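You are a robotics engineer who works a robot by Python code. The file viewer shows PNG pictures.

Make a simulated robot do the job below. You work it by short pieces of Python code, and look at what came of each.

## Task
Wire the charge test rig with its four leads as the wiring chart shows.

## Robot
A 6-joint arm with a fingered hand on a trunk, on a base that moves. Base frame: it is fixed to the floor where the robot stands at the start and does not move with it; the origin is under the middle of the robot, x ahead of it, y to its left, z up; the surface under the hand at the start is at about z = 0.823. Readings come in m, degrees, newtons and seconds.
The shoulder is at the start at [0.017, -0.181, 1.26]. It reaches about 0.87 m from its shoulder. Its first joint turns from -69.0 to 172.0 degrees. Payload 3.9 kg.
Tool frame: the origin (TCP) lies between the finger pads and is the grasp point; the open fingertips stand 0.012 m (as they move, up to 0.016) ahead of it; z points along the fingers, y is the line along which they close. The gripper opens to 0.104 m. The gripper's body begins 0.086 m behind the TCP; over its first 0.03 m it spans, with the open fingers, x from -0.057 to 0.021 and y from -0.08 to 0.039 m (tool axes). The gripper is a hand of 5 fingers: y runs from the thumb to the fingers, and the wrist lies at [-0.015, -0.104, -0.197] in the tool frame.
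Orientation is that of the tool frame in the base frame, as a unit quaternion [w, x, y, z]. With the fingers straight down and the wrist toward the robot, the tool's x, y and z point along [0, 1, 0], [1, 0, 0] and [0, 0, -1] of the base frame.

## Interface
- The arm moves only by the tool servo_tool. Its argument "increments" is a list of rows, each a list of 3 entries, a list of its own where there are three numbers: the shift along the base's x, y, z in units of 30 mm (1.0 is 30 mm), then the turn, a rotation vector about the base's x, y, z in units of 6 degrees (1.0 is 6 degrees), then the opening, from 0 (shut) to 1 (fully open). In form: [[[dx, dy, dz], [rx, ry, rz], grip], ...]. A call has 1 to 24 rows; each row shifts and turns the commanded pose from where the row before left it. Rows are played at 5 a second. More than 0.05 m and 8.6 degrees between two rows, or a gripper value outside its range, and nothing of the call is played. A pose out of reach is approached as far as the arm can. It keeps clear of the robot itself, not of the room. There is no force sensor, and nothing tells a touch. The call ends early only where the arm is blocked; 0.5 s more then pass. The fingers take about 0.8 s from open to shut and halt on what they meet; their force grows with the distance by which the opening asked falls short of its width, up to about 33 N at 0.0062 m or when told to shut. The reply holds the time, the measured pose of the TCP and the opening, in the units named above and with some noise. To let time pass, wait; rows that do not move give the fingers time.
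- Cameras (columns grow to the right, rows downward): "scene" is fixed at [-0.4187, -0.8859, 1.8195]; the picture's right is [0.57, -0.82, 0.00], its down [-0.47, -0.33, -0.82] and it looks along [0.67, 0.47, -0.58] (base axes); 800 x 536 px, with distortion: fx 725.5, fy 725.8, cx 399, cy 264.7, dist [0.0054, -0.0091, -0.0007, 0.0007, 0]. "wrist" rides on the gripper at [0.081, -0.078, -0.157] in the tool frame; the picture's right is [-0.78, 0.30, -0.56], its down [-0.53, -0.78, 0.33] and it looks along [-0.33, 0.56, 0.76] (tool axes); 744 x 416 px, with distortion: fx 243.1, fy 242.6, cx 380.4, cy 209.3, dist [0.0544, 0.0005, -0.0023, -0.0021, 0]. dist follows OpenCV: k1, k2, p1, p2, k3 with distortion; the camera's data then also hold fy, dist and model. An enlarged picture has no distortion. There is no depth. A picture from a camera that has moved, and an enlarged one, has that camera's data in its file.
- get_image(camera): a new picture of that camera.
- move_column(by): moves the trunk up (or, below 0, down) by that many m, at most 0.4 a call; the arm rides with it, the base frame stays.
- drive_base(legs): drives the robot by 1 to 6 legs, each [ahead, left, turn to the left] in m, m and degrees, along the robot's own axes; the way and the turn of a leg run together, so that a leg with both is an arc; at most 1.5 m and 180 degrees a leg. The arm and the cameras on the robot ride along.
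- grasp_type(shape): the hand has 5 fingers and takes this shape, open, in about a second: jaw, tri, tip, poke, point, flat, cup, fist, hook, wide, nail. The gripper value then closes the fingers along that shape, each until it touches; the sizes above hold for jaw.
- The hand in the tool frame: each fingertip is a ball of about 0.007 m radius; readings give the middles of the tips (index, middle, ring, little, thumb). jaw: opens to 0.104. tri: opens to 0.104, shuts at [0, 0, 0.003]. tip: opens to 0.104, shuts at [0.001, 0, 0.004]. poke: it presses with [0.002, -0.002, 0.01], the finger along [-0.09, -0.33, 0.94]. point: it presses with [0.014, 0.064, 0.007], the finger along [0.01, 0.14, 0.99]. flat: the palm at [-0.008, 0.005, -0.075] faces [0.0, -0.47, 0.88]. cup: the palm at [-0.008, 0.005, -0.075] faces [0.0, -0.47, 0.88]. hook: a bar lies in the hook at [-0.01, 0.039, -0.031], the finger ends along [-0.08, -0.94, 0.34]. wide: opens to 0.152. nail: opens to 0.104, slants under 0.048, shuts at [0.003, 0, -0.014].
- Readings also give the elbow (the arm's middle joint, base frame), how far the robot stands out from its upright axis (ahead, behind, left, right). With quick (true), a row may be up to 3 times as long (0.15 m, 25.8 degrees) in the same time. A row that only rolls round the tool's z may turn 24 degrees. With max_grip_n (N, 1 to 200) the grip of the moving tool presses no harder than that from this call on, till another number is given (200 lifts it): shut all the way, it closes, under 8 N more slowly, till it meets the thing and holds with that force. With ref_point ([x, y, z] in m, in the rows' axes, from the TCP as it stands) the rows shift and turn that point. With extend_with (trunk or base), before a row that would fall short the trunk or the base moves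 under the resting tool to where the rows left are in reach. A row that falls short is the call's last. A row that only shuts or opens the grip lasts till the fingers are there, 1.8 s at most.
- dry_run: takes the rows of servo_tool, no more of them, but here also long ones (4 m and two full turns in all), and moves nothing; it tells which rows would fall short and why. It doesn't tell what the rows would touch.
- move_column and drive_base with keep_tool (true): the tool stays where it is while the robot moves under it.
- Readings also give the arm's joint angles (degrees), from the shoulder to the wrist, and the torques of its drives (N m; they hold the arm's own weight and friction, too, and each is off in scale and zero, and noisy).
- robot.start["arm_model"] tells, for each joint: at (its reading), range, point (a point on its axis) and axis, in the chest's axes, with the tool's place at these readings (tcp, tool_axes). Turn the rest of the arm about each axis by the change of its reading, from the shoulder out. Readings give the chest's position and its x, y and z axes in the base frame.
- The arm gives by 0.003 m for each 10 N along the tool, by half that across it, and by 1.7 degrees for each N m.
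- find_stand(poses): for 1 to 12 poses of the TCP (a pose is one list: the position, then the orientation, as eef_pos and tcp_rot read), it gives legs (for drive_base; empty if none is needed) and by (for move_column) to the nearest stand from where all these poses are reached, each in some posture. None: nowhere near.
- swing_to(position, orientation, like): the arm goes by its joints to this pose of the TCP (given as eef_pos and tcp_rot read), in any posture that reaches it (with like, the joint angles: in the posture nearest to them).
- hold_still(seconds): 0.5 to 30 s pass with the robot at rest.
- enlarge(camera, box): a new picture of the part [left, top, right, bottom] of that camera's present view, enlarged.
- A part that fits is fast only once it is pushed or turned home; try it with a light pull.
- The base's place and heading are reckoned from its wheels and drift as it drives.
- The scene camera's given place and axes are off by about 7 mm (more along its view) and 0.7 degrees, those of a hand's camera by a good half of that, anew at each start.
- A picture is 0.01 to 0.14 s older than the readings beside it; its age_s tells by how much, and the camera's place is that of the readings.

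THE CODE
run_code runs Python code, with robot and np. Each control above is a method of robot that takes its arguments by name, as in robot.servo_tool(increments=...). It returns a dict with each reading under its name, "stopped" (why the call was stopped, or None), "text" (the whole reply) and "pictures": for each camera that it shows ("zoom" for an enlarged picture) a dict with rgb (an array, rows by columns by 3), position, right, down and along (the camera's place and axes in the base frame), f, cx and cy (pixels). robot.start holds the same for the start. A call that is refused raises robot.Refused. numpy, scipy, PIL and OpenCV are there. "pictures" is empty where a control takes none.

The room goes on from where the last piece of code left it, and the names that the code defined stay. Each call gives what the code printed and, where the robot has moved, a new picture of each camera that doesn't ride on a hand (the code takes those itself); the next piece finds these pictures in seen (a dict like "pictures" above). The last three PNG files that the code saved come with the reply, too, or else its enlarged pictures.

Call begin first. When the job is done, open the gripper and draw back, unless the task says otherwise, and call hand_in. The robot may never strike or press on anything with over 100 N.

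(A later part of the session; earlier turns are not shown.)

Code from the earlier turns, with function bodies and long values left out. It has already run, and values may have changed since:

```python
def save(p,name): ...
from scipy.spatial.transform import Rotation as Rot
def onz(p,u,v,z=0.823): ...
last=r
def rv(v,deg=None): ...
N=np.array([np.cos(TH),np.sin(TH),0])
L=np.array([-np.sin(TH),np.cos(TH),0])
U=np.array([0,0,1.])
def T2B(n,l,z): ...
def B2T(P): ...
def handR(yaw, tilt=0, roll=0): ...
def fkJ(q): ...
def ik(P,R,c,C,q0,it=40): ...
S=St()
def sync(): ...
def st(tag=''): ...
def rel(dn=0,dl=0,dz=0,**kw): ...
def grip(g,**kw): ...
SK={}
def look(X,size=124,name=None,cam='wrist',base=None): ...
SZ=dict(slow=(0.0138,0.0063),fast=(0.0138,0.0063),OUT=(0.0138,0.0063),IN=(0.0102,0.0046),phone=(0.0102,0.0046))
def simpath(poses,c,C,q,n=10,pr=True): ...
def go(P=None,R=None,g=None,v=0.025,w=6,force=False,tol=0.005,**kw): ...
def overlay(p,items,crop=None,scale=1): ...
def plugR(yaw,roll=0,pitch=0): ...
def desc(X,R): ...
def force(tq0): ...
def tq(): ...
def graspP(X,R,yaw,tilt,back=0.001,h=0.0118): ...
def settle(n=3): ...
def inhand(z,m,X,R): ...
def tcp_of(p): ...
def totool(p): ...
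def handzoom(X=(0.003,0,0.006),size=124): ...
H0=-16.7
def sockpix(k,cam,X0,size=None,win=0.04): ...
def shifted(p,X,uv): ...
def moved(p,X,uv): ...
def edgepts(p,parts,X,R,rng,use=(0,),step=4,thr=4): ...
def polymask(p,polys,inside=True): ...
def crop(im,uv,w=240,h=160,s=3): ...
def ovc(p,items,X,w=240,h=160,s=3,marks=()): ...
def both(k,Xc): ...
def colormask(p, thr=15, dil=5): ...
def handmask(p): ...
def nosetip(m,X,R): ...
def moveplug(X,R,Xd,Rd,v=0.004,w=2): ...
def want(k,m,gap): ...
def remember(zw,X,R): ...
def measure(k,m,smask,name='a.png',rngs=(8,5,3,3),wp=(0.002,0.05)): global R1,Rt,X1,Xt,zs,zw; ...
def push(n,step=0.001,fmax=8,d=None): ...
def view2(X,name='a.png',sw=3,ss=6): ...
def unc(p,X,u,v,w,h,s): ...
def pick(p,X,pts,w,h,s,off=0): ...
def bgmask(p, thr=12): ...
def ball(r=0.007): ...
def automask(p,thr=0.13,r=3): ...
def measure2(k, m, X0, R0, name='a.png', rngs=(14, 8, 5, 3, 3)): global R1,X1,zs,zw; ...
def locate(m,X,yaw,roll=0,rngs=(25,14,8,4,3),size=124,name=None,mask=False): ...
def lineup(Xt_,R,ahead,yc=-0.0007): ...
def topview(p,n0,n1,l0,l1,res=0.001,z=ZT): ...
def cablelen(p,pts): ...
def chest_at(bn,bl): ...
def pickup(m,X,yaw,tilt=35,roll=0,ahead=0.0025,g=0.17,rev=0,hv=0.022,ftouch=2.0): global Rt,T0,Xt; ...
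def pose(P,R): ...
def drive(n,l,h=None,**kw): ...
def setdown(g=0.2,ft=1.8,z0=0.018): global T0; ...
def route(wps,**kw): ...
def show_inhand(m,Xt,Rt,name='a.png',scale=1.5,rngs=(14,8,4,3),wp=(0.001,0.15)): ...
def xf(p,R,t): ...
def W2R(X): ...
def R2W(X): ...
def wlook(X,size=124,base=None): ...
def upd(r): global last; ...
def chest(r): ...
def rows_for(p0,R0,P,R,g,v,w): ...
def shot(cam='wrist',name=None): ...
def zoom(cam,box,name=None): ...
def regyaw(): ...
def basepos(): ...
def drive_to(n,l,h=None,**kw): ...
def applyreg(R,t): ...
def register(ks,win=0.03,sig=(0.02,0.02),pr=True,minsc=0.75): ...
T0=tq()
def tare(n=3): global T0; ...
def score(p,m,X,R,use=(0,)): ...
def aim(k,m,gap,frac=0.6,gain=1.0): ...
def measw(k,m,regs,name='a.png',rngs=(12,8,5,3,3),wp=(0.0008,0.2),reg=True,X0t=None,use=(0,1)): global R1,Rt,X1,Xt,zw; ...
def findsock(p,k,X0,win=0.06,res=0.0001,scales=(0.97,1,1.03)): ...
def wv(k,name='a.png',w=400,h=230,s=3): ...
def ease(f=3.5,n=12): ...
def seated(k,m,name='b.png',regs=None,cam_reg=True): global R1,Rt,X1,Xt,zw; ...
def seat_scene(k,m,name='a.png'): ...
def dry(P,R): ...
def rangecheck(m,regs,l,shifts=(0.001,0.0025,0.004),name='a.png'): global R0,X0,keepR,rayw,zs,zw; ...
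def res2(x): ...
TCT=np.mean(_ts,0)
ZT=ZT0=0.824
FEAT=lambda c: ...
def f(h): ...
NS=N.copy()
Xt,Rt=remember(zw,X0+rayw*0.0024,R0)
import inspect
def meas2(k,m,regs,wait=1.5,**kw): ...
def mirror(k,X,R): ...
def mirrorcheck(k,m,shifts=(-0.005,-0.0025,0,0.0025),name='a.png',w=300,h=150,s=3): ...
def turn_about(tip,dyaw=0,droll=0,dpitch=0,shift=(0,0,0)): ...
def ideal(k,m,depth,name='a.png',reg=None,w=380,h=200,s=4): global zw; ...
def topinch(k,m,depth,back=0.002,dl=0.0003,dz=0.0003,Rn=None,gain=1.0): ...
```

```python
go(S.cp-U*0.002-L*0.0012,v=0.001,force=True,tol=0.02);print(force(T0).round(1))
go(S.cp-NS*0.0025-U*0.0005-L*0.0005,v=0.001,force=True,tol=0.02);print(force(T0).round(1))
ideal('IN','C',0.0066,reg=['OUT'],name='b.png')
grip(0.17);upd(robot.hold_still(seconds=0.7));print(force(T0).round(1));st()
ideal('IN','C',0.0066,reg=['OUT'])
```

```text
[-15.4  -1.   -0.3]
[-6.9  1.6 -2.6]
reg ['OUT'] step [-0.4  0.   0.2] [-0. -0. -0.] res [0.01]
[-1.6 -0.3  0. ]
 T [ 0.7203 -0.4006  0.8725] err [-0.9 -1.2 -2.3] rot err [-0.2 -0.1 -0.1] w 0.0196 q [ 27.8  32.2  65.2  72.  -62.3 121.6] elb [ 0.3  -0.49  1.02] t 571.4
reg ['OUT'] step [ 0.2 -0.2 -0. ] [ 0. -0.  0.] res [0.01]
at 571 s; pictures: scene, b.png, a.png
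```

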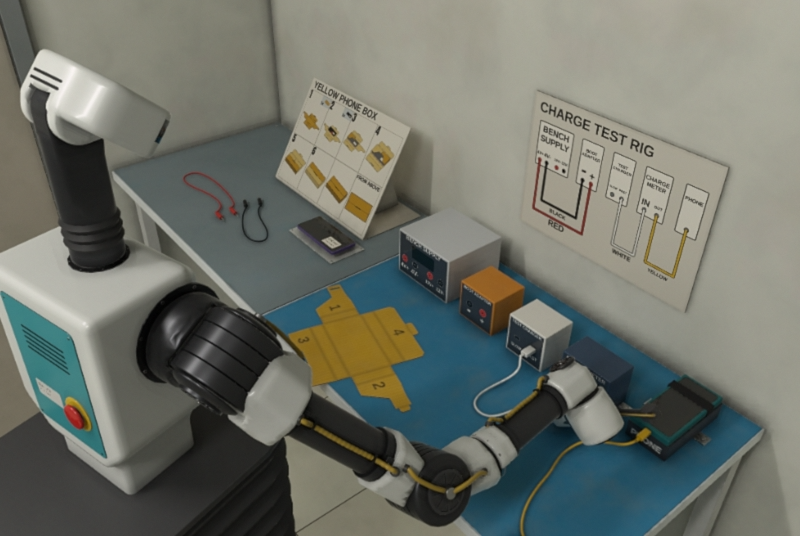

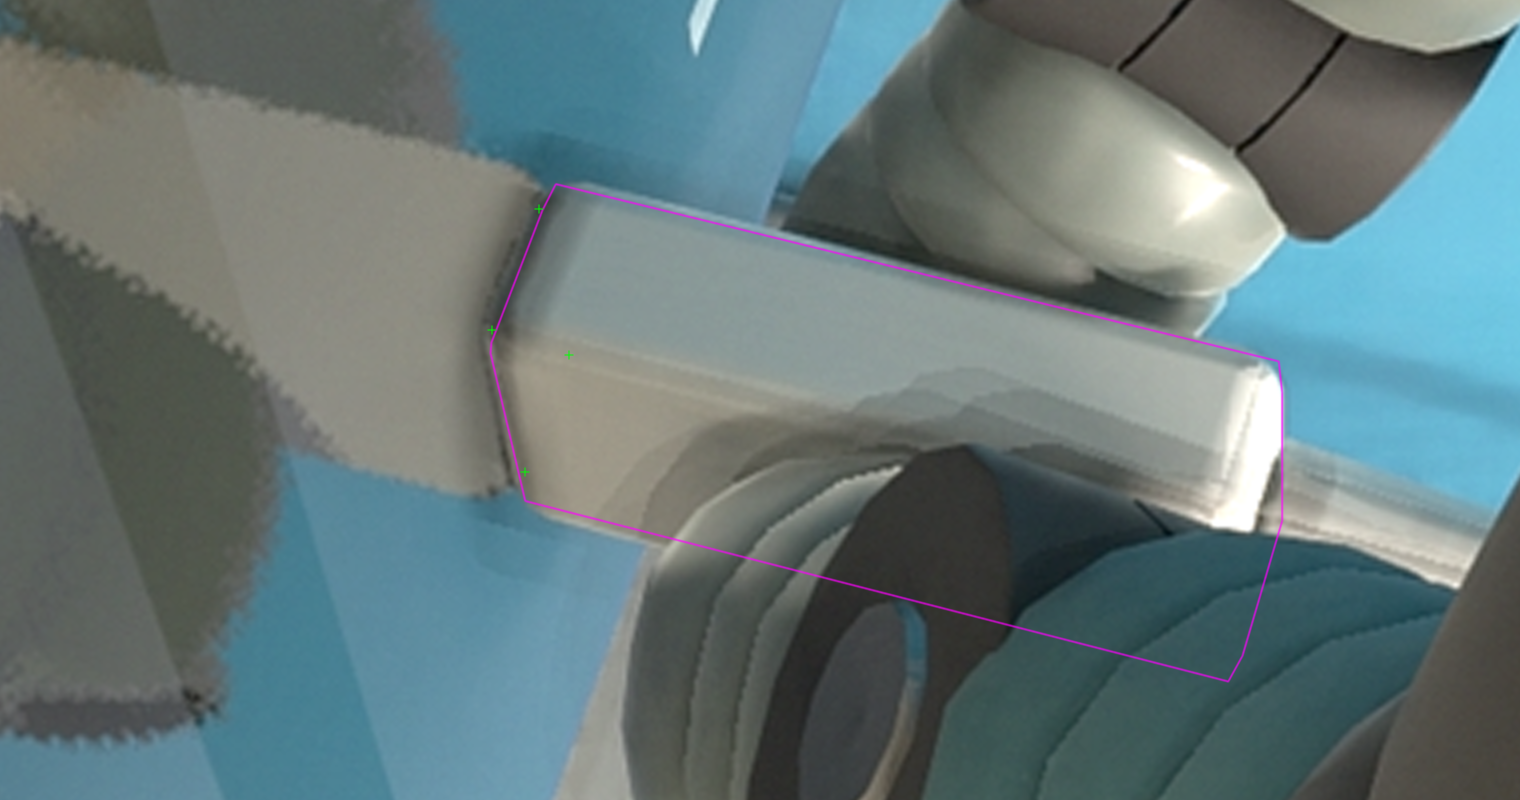

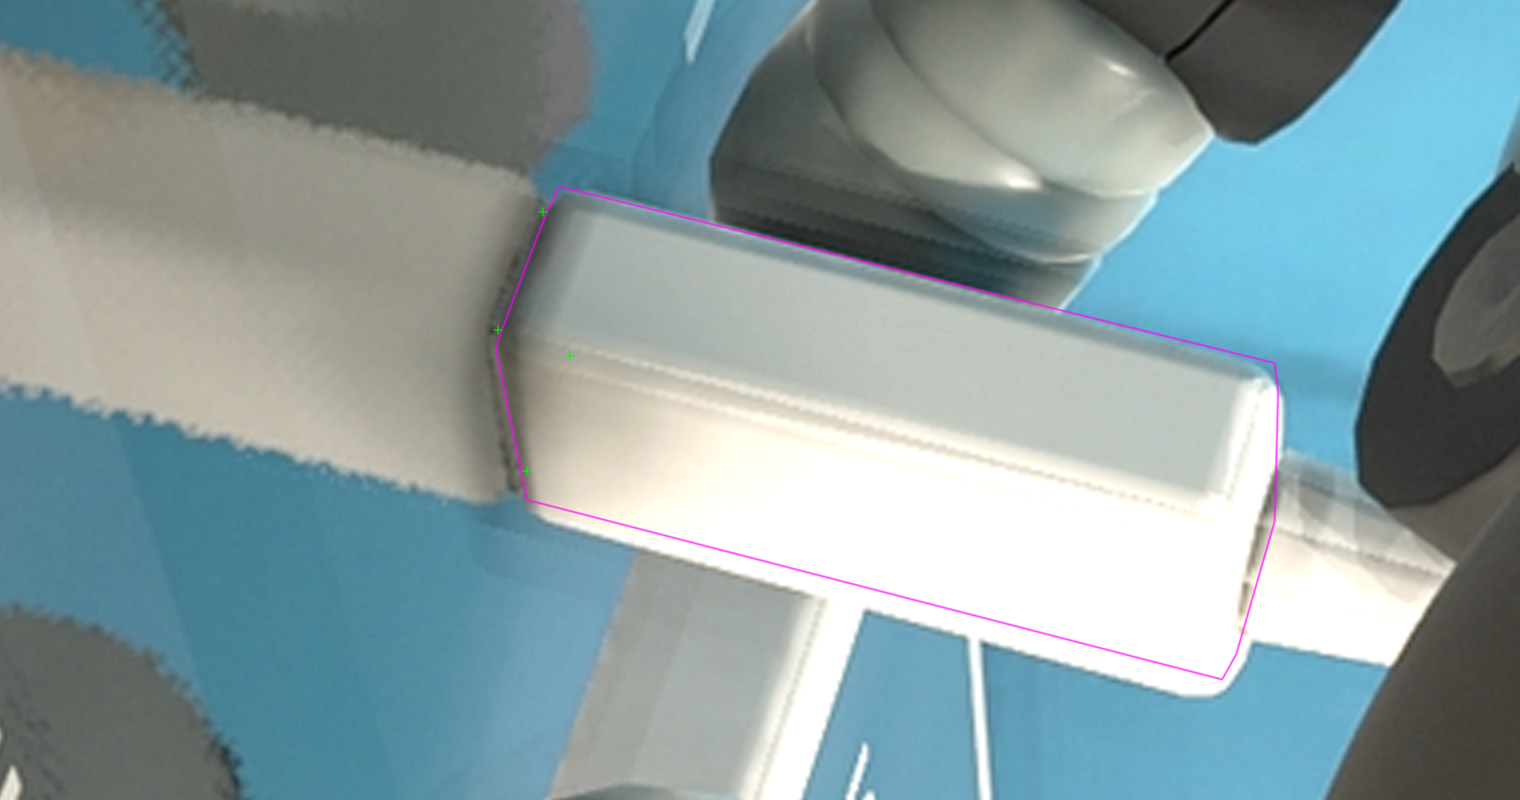

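```python
go(S.cp-U*0.003-NS*0.001,v=0.002,force=True)
go(S.cp-S.cR[:,2]*0.03-L*0.01,v=0.006)
shot('wrist','b.png')
go(S.cp-N*0.03+U*0.05,v=0.012);sync();st()
zs,zw=seat_scene('IN','C')
```

```text
T [ 0.6724 -0.4345  0.9219] err [0. 0. 0.] rot err [0. 0. 0.] w 0.0192 q [ 13.5  45.1  85.7  80.9 -59.1 133.4] elb [ 0.25 -0.57  1.04] t 575.6
at 576 s; pictures: scene, b.png, a.png
```

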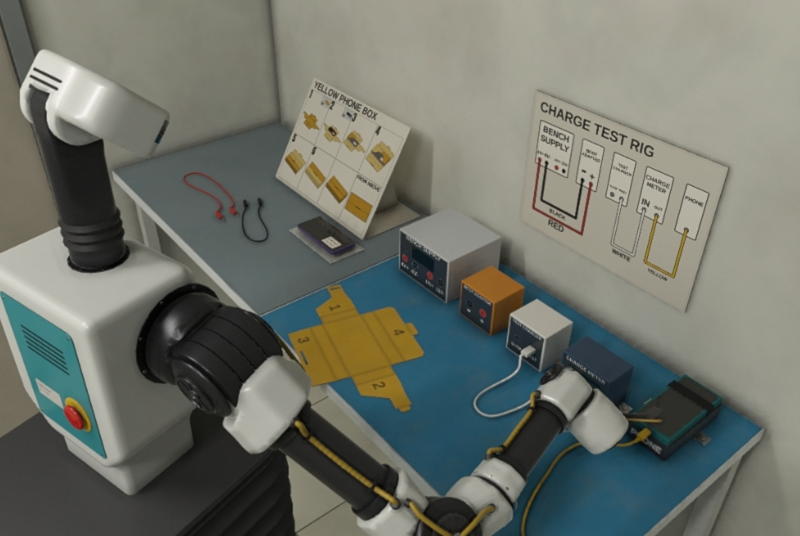

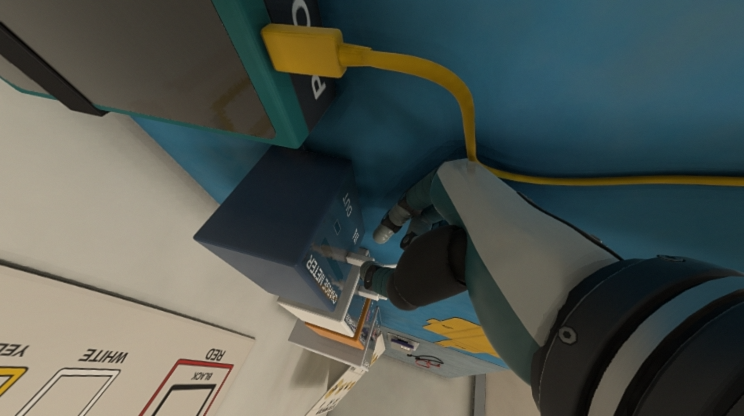

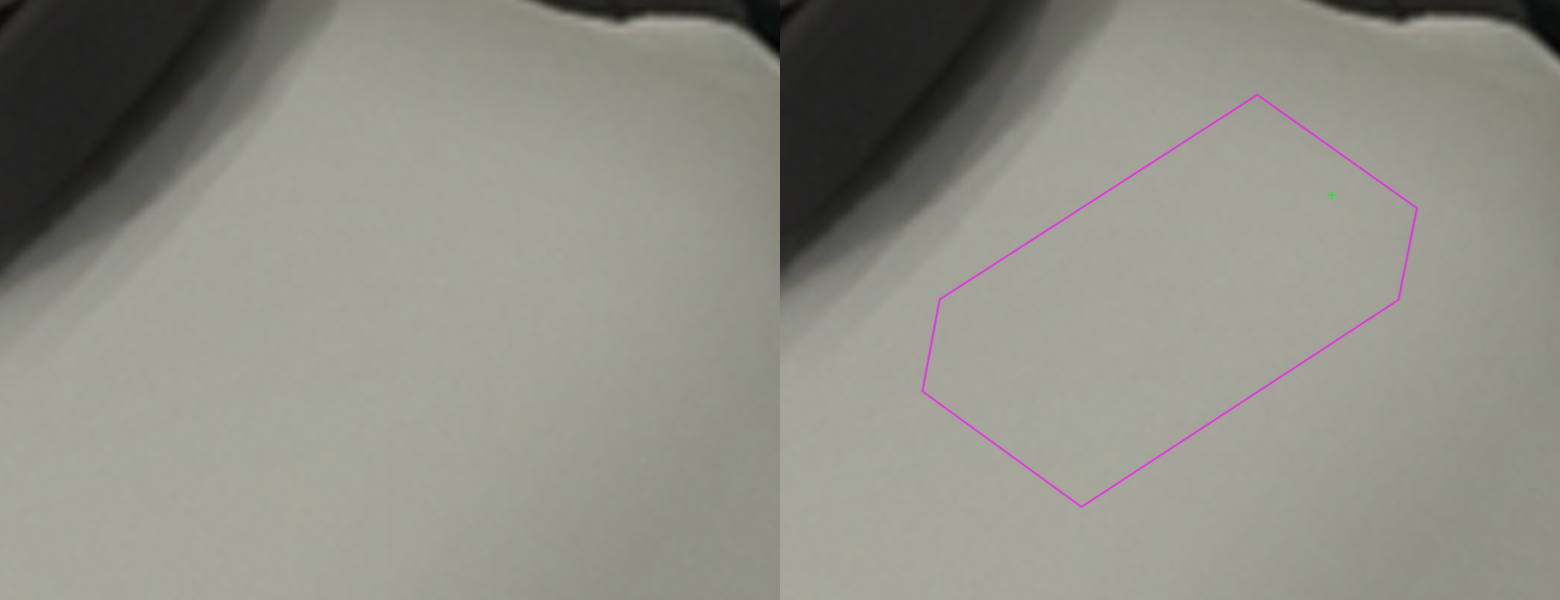

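```python
go(T2B(0.62,-0.44,0.98),handR(H0,35,80),v=0.015)
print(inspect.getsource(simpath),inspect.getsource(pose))
c,C=chest(last);b,h0=basepos();print(b,h0,S.q)
def sim(bl,wps,bn=0.02,q=None):
    cc=chest_at(bn,bl);q=S.q if q is None else q
    p0,R0=None,None
    for n_,l_,z_,y_,t_,r_ in wps:
        P,R=T2B(n_,l_,z_),handR(H0+y_,t_,r_)
        if p0 is None:p0,R0=P,R
        rr=Rot.from_matrix(R@R0.T).as_rotvec();worst=0
        for s in np.linspace(0,1,13)[1:]:
            q,e=ik(p0+(P-p0)*s,rv(rr*s+1e-9)@R0,cc,C,q);worst=max(worst,e)
        print((n_,l_,z_,y_,t_,r_),'OK' if worst<5e-3 else 'FAIL %.3f'%worst,np.round(q),B2T(cc+C@fkJ(q)[3][2]).round(2));p0,R0=P,R
    return q
sim(-0.35,[(0.62,-0.58,0.98,0,35,80),(0.58,-0.60,0.96,30,35,45),(0.55,-0.6,0.95,60,35,15),(0.5,-0.58,0.93,100,35,0),(0.43,-0.565,0.9,144,35,0),(0.416,-0.564,0.836,144,35,0)])
```

```text
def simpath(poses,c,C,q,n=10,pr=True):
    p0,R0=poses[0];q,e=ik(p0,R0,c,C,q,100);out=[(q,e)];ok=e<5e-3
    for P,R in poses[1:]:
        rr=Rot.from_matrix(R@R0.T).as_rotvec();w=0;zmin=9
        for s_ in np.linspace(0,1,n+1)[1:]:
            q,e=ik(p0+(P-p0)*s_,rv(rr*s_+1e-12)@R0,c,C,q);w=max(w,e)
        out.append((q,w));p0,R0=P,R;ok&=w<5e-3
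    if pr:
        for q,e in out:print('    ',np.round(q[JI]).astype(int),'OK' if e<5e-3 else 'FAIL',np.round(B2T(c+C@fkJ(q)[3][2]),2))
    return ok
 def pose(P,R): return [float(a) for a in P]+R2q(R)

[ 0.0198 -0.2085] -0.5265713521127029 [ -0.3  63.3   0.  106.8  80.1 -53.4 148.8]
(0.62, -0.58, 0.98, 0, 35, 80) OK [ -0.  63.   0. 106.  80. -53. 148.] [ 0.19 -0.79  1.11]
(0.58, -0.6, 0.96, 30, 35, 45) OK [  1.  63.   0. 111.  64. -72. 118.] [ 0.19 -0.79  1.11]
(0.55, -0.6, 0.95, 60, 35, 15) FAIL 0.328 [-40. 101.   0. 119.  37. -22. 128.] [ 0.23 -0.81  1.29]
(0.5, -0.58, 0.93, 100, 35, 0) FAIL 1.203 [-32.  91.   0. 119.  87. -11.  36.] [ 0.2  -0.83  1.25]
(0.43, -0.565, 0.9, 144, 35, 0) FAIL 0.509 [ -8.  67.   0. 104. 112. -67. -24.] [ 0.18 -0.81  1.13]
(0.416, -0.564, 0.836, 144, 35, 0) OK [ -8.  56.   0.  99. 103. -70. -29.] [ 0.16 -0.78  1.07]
at 578 s; pictures: scene
```

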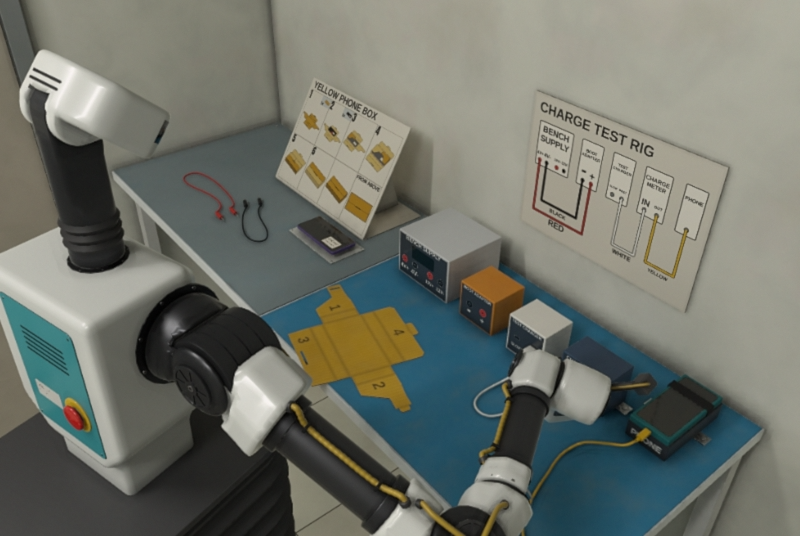

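```python
print([ (j['range']) for j in robot.start['arm_model']['joints']] if isinstance(robot.start['arm_model'],dict) and 'joints' in robot.start['arm_model'] else robot.start['arm_model'])
for wps in ([(0.62,-0.58,0.98,0,35,80),(0.60,-0.58,0.93,30,30,55),(0.58,-0.58,0.9,60,25,35),(0.53,-0.57,0.89,100,30,15),(0.43,-0.565,0.88,144,35,0),(0.416,-0.564,0.836,144,35,0)],
            [(0.62,-0.58,0.98,0,35,80),(0.60,-0.58,0.93,40,35,60),(0.56,-0.56,0.9,80,35,40),(0.50,-0.56,0.89,115,35,20),(0.43,-0.565,0.88,144,35,0),(0.416,-0.564,0.836,144,35,0)]):
    sim(-0.35,wps);print()
```

```text
{'at': [44.78, 43.27, 0.0, 118.1, -130.71, 115.84, -159.0], 'range': [[-66.0, 170.0], [-23.0, 147.0], [0.0, 0.0], [2.0, 144.0], [-164.0, 164.0], [-115.0, 115.0], [-172.0, 172.0]], 'point': [[0.0387, -0.1076, 0.0014], [0.0387, -0.1773, 0.0016], [0.0897, -0.2455, -0.0494], [0.2298, -0.4046, -0.1475], [0.2905, -0.3911, -0.0673], [0.3523, -0.2665, 0.0968], [0.3866, -0.2665, 0.0538]], 'axis': [[-0.0001, -1.0, 0.0032], [-0.7092, -0.0022, -0.705], [0.0, 0.0, 0.0], [-0.4833, -0.7265, 0.4884], [0.3838, 0.3256, 0.8641], [-0.2812, 0.9326, -0.2265], [0.6243, -0.0015, -0.7812]], 'slides': [False, False, False, False, False, False, False], 'tcp': [0.4622, -0.2519, -0.0975], 'tool_axes': [[-0.0014, 1.0, -0.003], [0.9996, 0.0014, 0.0284], [0.0284, -0.0029, -0.9996]]}
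(0.62, -0.58, 0.98, 0, 35, 80) OK [ -0.  63.   0. 106.  80. -53. 148.] [ 0.19 -0.79  1.11]
(0.6, -0.58, 0.93, 30, 30, 55) OK [ 16.  47.   0.  96.  65. -86. 105.] [ 0.23 -0.73  1.05]
(0.58, -0.58, 0.9, 60, 25, 35) OK [ 18.  40.   0.  95.  50. -92.  66.] [ 0.24 -0.69  1.03]
(0.53, -0.57, 0.89, 100, 30, 15) OK [  1.  52.   0. 105.  69. -68.  31.] [ 0.18 -0.76  1.06]
(0.43, -0.565, 0.88, 144, 35, 0) OK [ -7.  62.   0. 102. 108. -69. -25.] [ 0.17 -0.8   1.11]
(0.416, -0.564, 0.836, 144, 35, 0) OK [ -8.  56.   0.  99. 103. -70. -29.] [ 0.16 -0.78  1.07]

(0.62, -0.58, 0.98, 0, 35, 80) OK [ -0.  63.   0. 106.  80. -53. 148.] [ 0.19 -0.79  1.11]
(0.6, -0.58, 0.93, 40, 35, 60) OK [ 19.  47.   0.  89.  73. -87.  95.] [ 0.24 -0.73  1.06]
(0.56, -0.56, 0.9, 80, 35, 40) OK [ 20.  41.   0.  90.  64. -93.  53.] [ 0.24 -0.7   1.03]
(0.5, -0.56, 0.89, 115, 35, 20) OK [  7.  50.   0. 101.  79. -81.  18.] [ 0.2  -0.75  1.05]
(0.43, -0.565, 0.88, 144, 35, 0) OK [ -7.  62.   0. 102. 108. -69. -25.] [ 0.17 -0.8   1.11]
(0.416, -0.564, 0.836, 144, 35, 0) OK [ -8.  56.   0.  99. 103. -70. -29.] [ 0.16 -0.78  1.07]
at 578 s; pictures: none, as the robot has not moved
```

```python
drive(0.02,-0.345)
st()
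route([(0.60,-0.58,0.95,30,30,55)],v=0.02)
register(['OUT','slow'],win=0.05)
route([(0.57,-0.58,0.92,60,25,35),(0.52,-0.57,0.90,100,30,15),(0.43,-0.565,0.885,144,35,0)],v=0.02);st()
FEAT=lambda c: c[...,0]-c[...,2]
p=shot('wrist','b.png')
XA=T2B(0.416,-0.564,ZT+0.008);z=look(XA,200);save(overlay(z,[('A',XA,plugR(144,0))],scale=1.5),'a.png')
```

```text
base (array([ 0.0179, -0.3432]), np.float64(-0.6265713521127028)) 580.0
 T [ 0.621  -0.5754  0.9782] err [0. 0. 0.] rot err [0. 0. 0.] w 0.0192 q [ -0.5  63.4 106.9  80.1 -53.3 148.9] elb [ 0.23 -0.78  1.11] t 580.8
reg ['OUT', 'slow'] step [-1.8 -1.3  0.3] [ 0.04 -0.01 -0.06] res [0.02 0.03]
 T [ 0.4289 -0.5638  0.8854] err [-1.1  1.2  0.4] rot err [ 0.1 -0.6  0.2] w 0.0192 q [ -7.9  65.  103.4 110.3 -67.3 -25.5] elb [ 0.21 -0.79  1.12] t 588.7
at 589 s; pictures: scene, b.png, a.png
```

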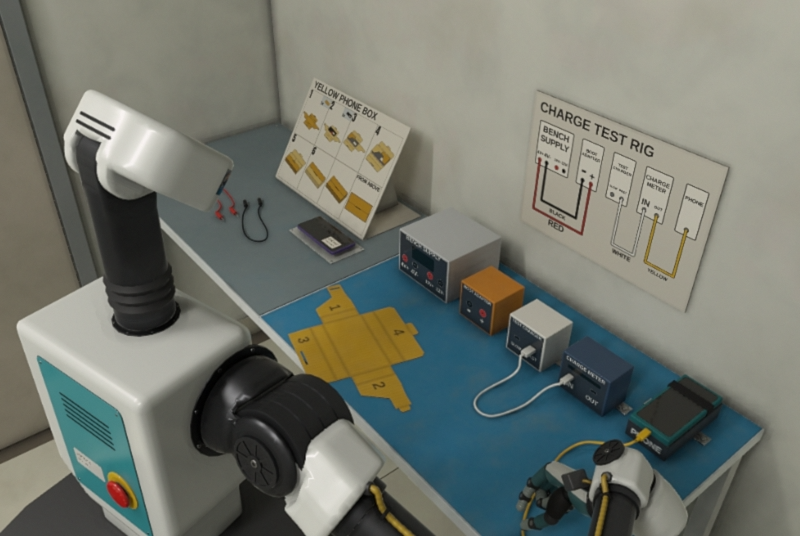

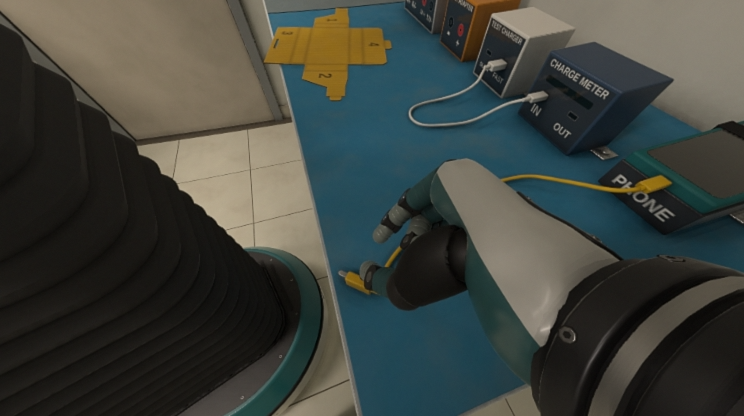

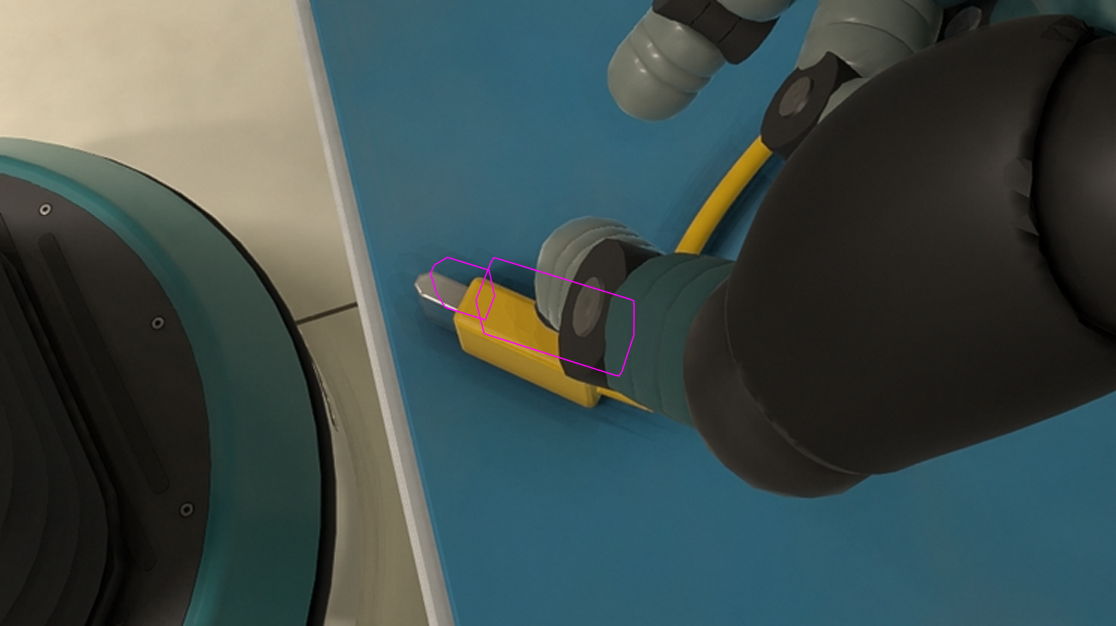

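```python
XA=onz(z,528/1.5,343/1.5,ZT+0.008);tipA=onz(z,420/1.5,290/1.5,ZT+0.008);d=B2T(tipA-XA);yawA=np.degrees(np.arctan2(d[1],d[0]));print(B2T(XA),yawA)
go(T2B(*(B2T(XA)+[0.012,0.0,0.045])),v=0.01)
XA,RA,yawA,Xt,med=locate('A',XA,yawA,name='a.png',mask=True);print(desc(XA,RA),med)
```

```text
[ 0.4102 -0.5669  0.832 ] 135.6561277384163
T [ 0.4105 -0.5661  0.8318] yaw 136.7 up -0.0 roll 0.0 0.3715224719220722
at 589 s; pictures: scene, a.png
```

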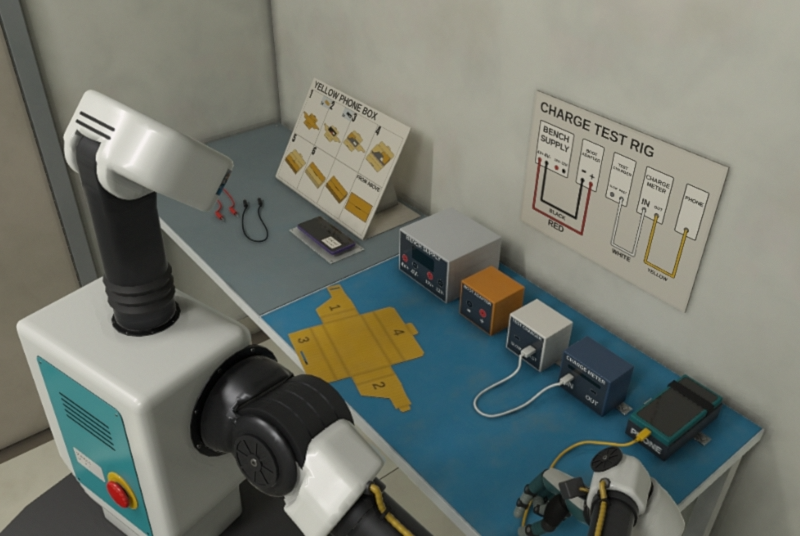

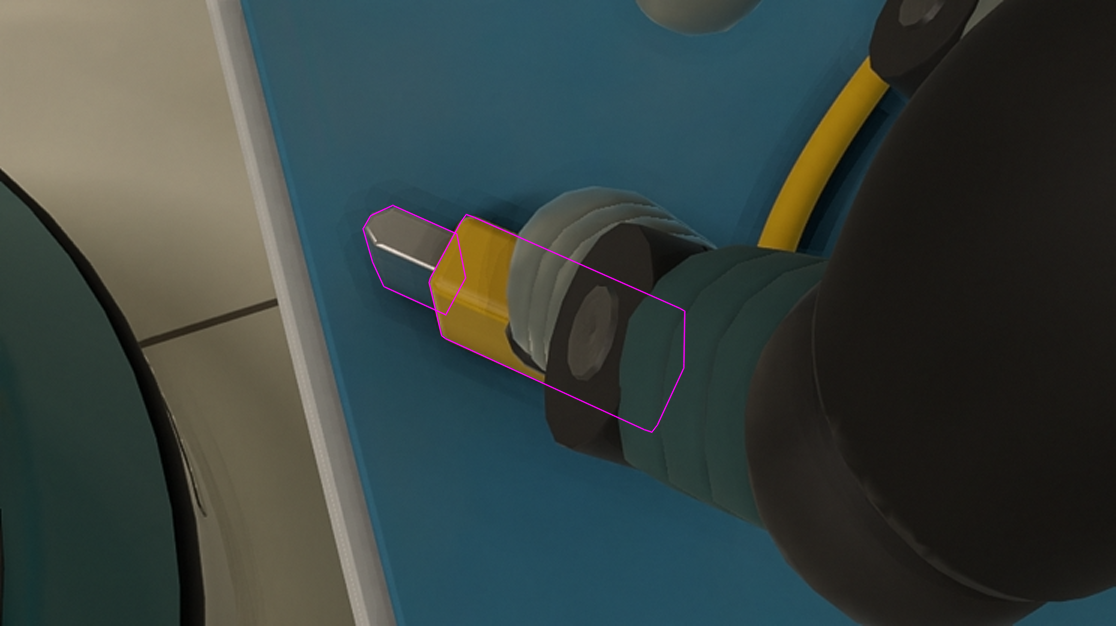

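```python
XA,RA,yawA=pickup('A',XA,yawA,tilt=35,g=0.19,hv=0.013,ahead=0.002)
```

```text
hover T [ 0.41   -0.5663  0.8318] yaw 137.5 up -0.0 roll 0.0 0.18
low T [ 0.4105 -0.5663  0.8318] yaw 137.6 up -0.0 roll 0.0 0.19 corr [-0.3  0.8  0. ]
touch 10.9 10.2 [ 0.1 -2.2  2.4]
final [ 1.2 -0.6  6.3] left [0.1 0.1 0. ] 0.5
at 597 s; pictures: scene, c.png, a.png
```

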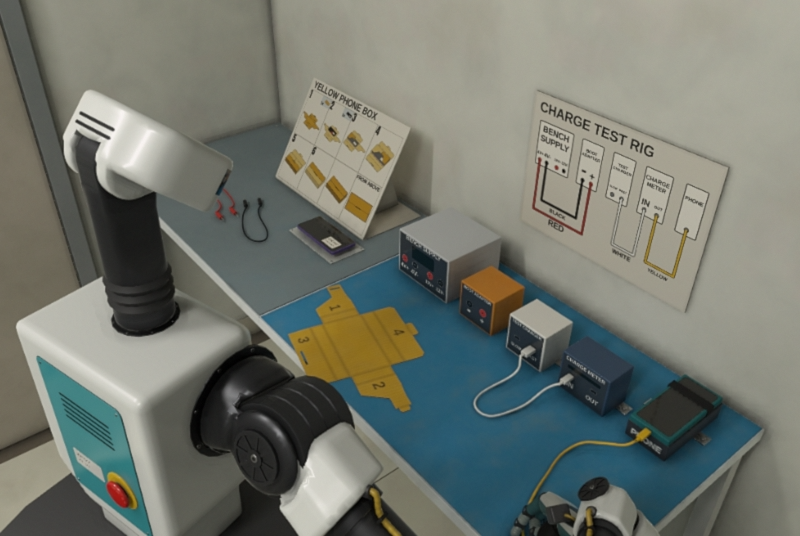

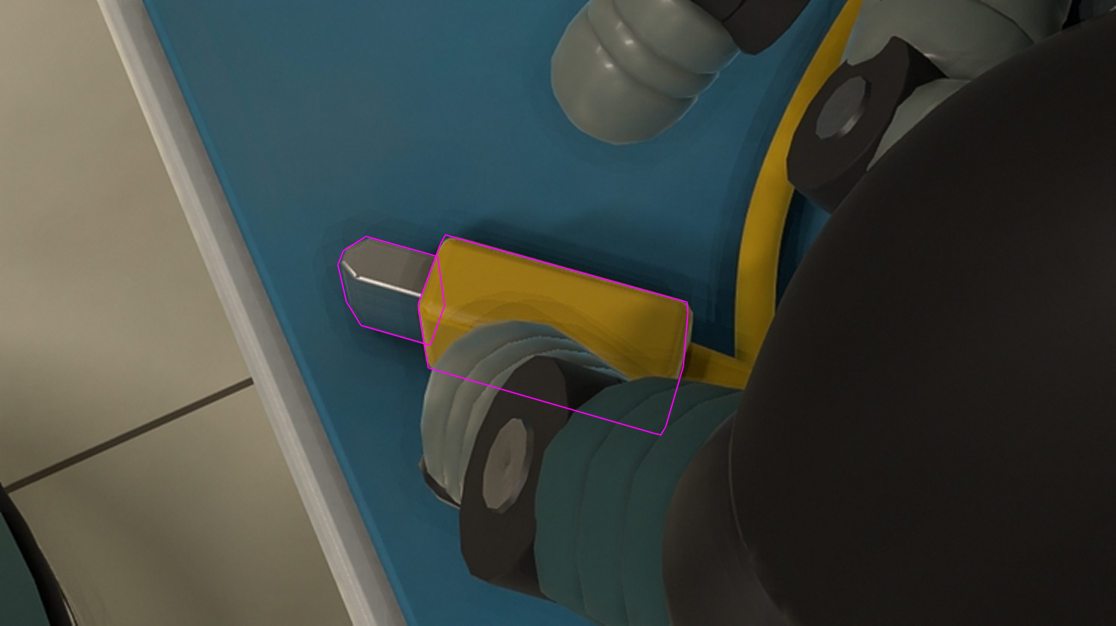

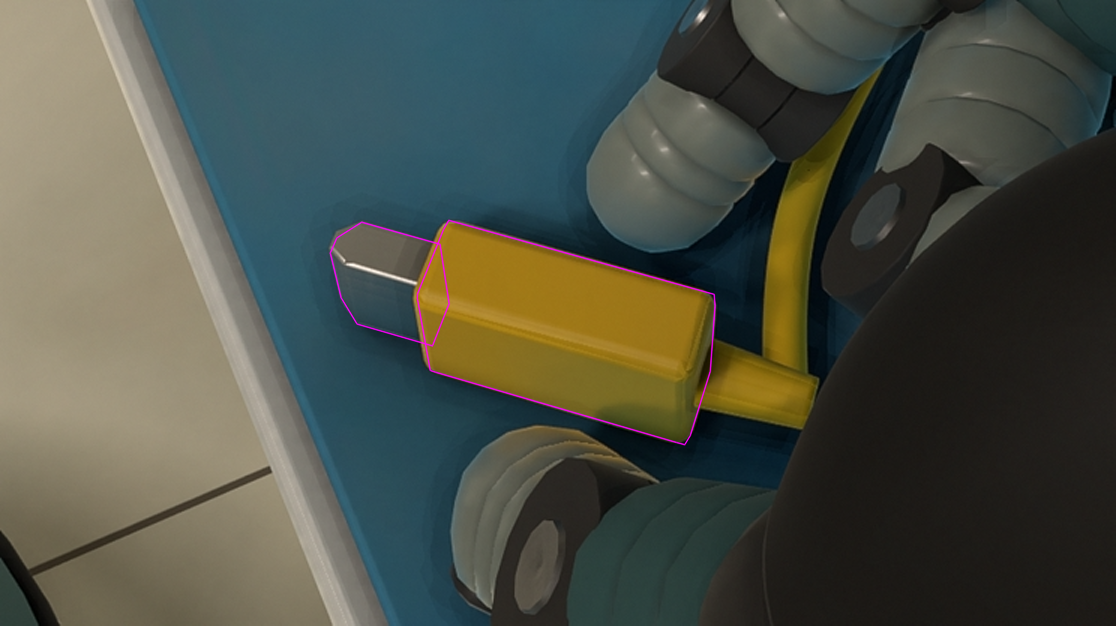

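```python
rel(dz=0.0005)
grip(0.0,max_grip_n=7);upd(robot.hold_still(seconds=0.5))
Xt,Rt=show_inhand('A',Xt,Rt,name='c.png')
rel(dz=0.006,v=0.003)
grip(0.0,max_grip_n=12)
rel(dz=0.03,dn=0.01,v=0.006)
Xt,Rt=show_inhand('A',Xt,Rt,name='a.png');p=shot('wrist','b.png')
```

```text
fit n 70 median px 0.31
in tool [0.7319 0.6262 8.7654] T [ 0.4123 -0.5647  0.827 ] yaw 139.0 up 0.1 roll 2.5 0.0054 [0.0015, 0.0095, 0.0044] [0.0015, -0.0103, 0.0031]
fit n 69 median px 0.2
in tool [ 1.1827 -0.367   6.296 ] T [ 0.422  -0.5661  0.8685] yaw 140.6 up 1.5 roll 2.5 0.0068 [0.0015, 0.0095, 0.0044] [0.0012, -0.0107, 0.0015]
at 602 s; pictures: scene, c.png, a.png, b.png
```

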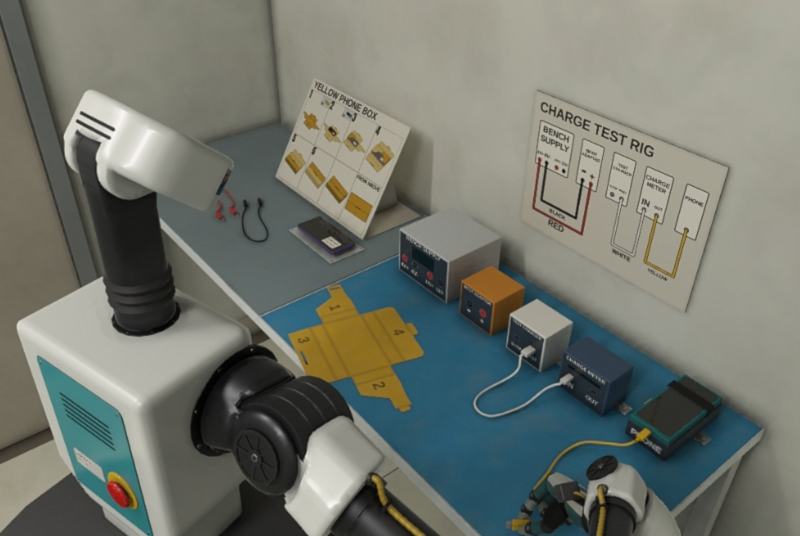

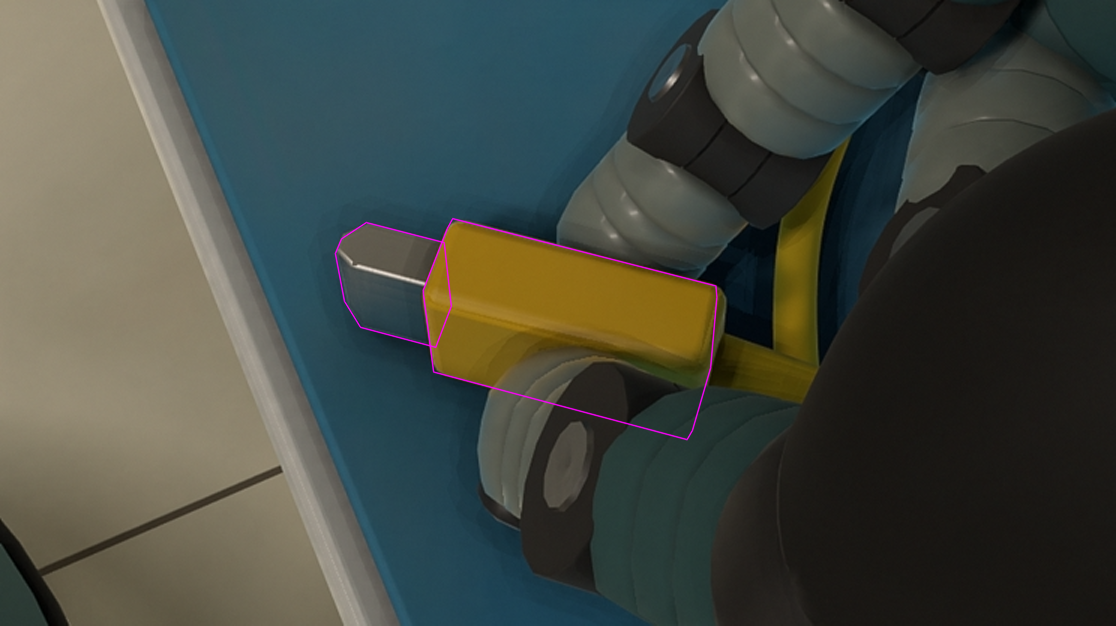

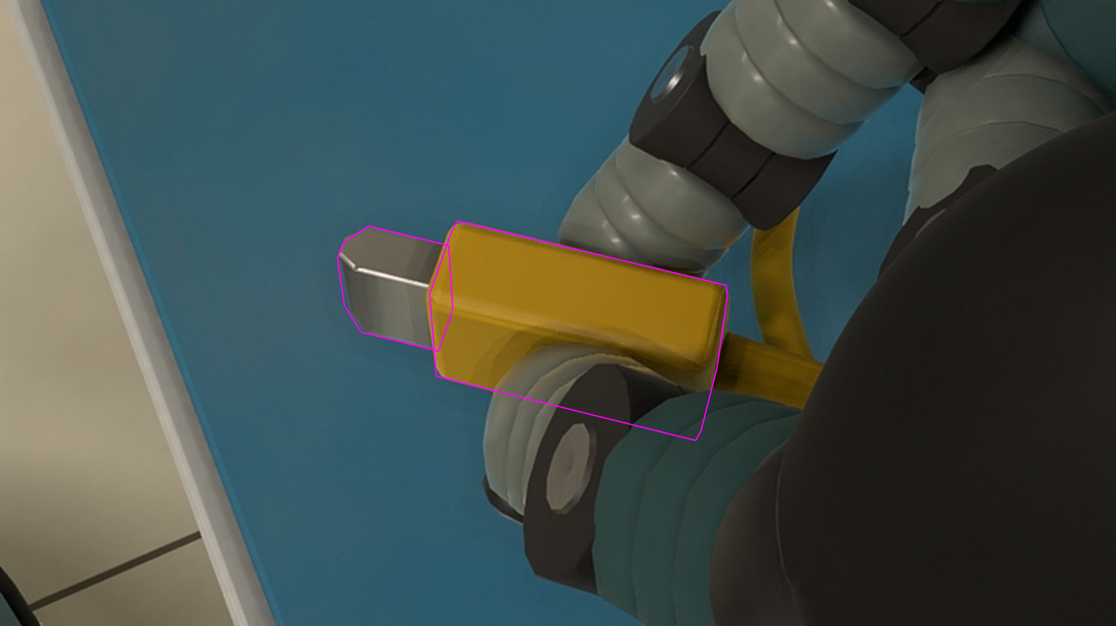

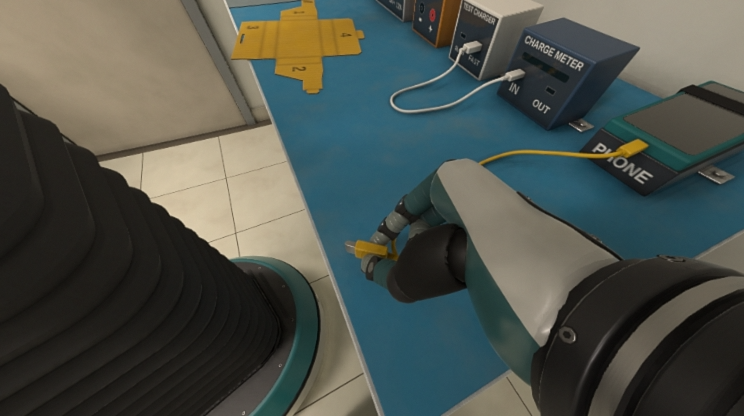

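```python
route([(0.47,-0.56,0.89,120,35,10),(0.52,-0.55,0.90,90,32,25),(0.56,-0.54,0.91,60,30,40)],v=0.012,w=4);st()
Xt,Rt=show_inhand('A',Xt,Rt,name='a.png');p=shot('wrist','b.png')
```

```text
T [ 0.5609 -0.5392  0.9095] err [ 0.9  0.8 -0.5] rot err [-0.2 -0.   0.4] w 0.006 q [ 14.7  40.2 102.3  55.1 -92.5  75.9] elb [ 0.26 -0.68  1.02] t 608.5
fit n 66 median px 0.15
in tool [ 1.3086 -0.3269  6.3569] T [ 0.5602 -0.5338  0.906 ] yaw 62.7 up -1.6 roll 43.6 0.006 [0.0015, 0.0095, 0.0044] [0.0027, -0.0111, 0.003]
at 608 s; pictures: scene, a.png, b.png
```

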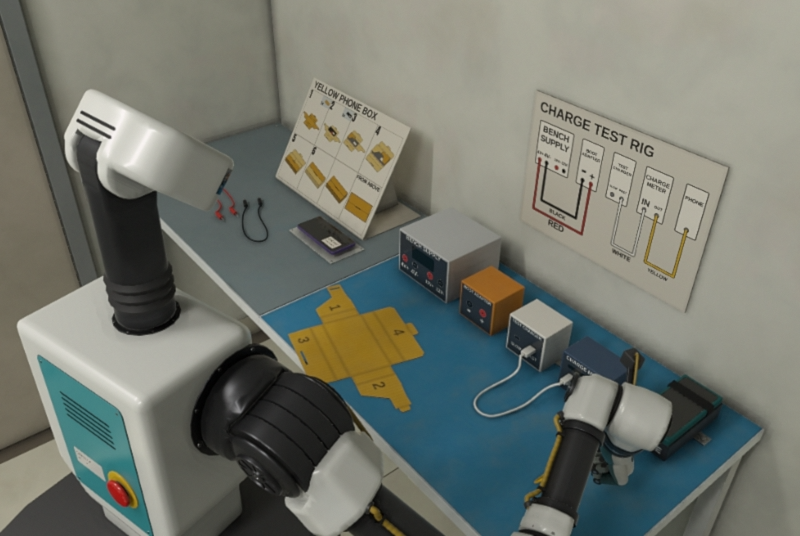

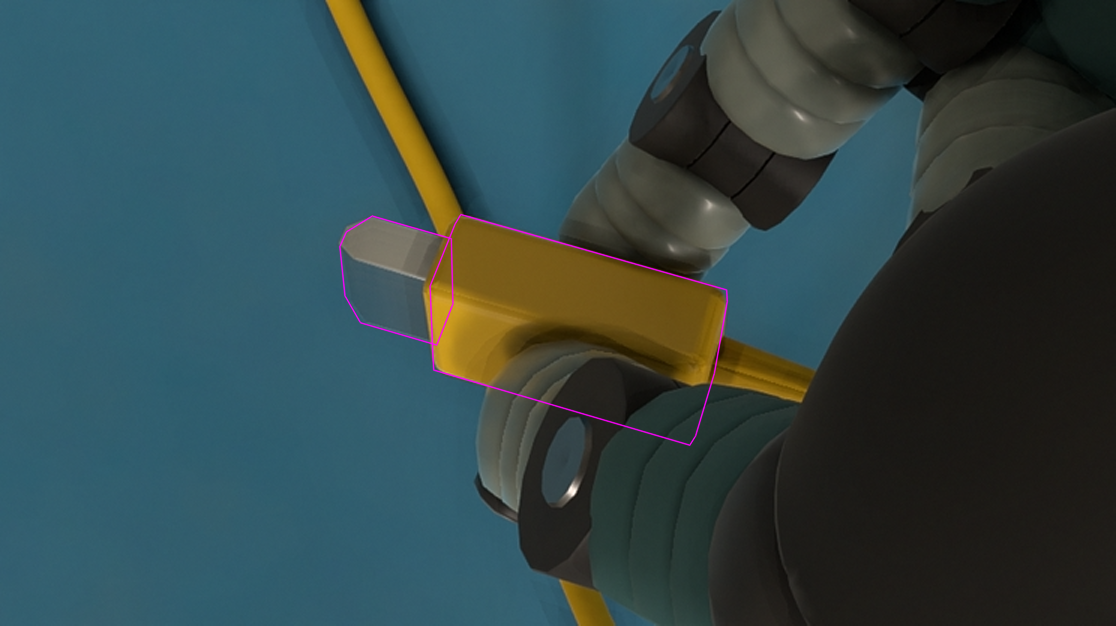

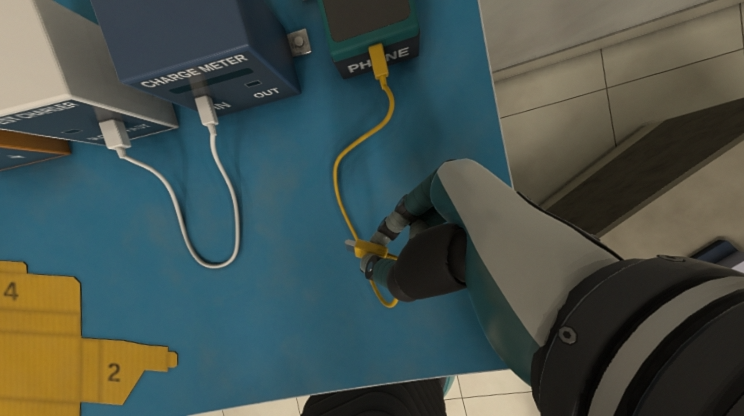

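```python
route([(0.60,-0.50,0.915,30,33,65),(0.64,-0.465,0.91,0,35,85)],v=0.012,w=4);st()
register(['OUT','slow'],win=0.05);register(['OUT','slow'],sig=(0.003,0.004))
Xt,Rt=show_inhand('A',Xt,Rt,name='a.png');p=shot('wrist','b.png')
```

```text
T [ 0.6423 -0.4648  0.9099] err [ 2.3  0.2 -0.1] rot err [-0.1 -0.1  0.4] w 0.0061 q [ 11.9  29.8  99.3  56.6 -66.6 142.9] elb [ 0.24 -0.64  0.98] t 613.6
miss OUT 0.69
miss slow 0.61
miss OUT 0.7
miss slow 0.51
fit n 70 median px 0.26
in tool [ 2.2509 -1.2194  4.4738] T [ 0.6467 -0.4623  0.9109] yaw -0.3 up 0.6 roll 87.1 0.0061 [0.0015, 0.0095, 0.0044] [0.0027, -0.0111, 0.003]
at 614 s; pictures: scene, a.png, b.png
```

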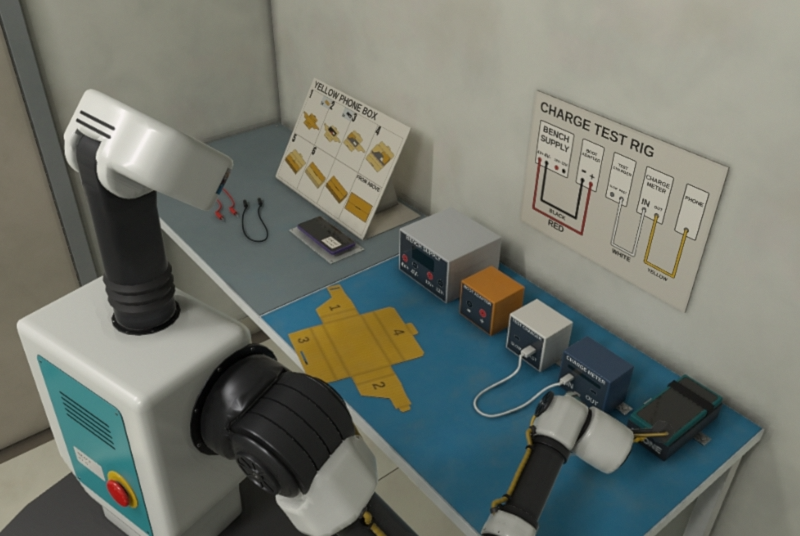

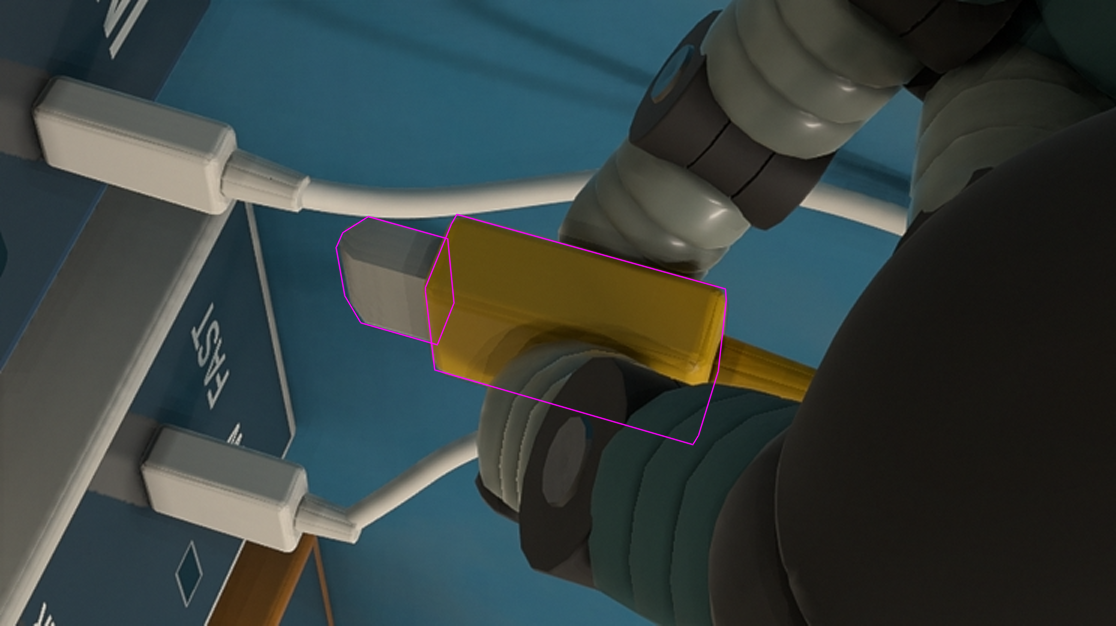

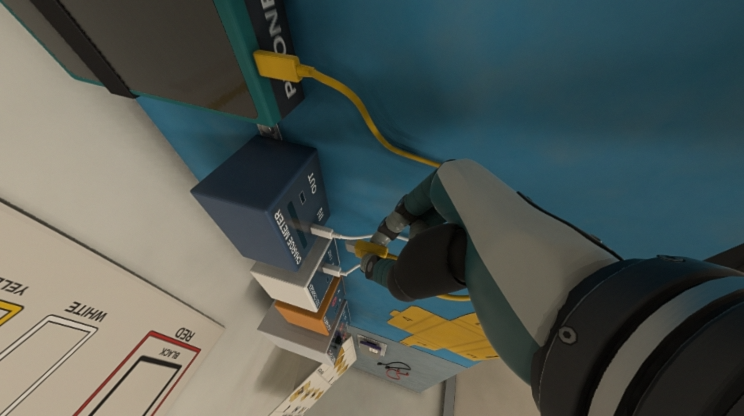

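```python
def setrange(Xt,Xref): d=Xt-TCT;return TCT+d/np.linalg.norm(d)*np.linalg.norm(np.array(Xref)-TCT)
Xt=setrange(Xt,[0.0012,-0.0006,0.0066]);print(Xt)
ims=[]
for k in('OUT','slow'):
    z=look(SK[k],124);sc,uv,s_,X=findsock(z,k,SK[k],win=0.03);print(k,sc,s_,(B2T(X-SK[k])*1000).round(1))
    sq=[SK[k]+a*L*SZ[k][0]/2+b_*U*SZ[k][1]/2 for a in(-1,1) for b_ in(-1,1)]
    ims.append(ovc(z,[],SK[k],w=150,h=150,s=4,marks=sq+[X]))
save(np.hstack(ims),'a.png')
```

```text
[ 0.0013 -0.0003  0.0065]
OUT 0.6963298678398132 1.03 [ 0.   3.8 -3.1]
slow 0.4975649774074554 0.97 [0.  6.4 2.1]
at 614 s; pictures: a.png
```

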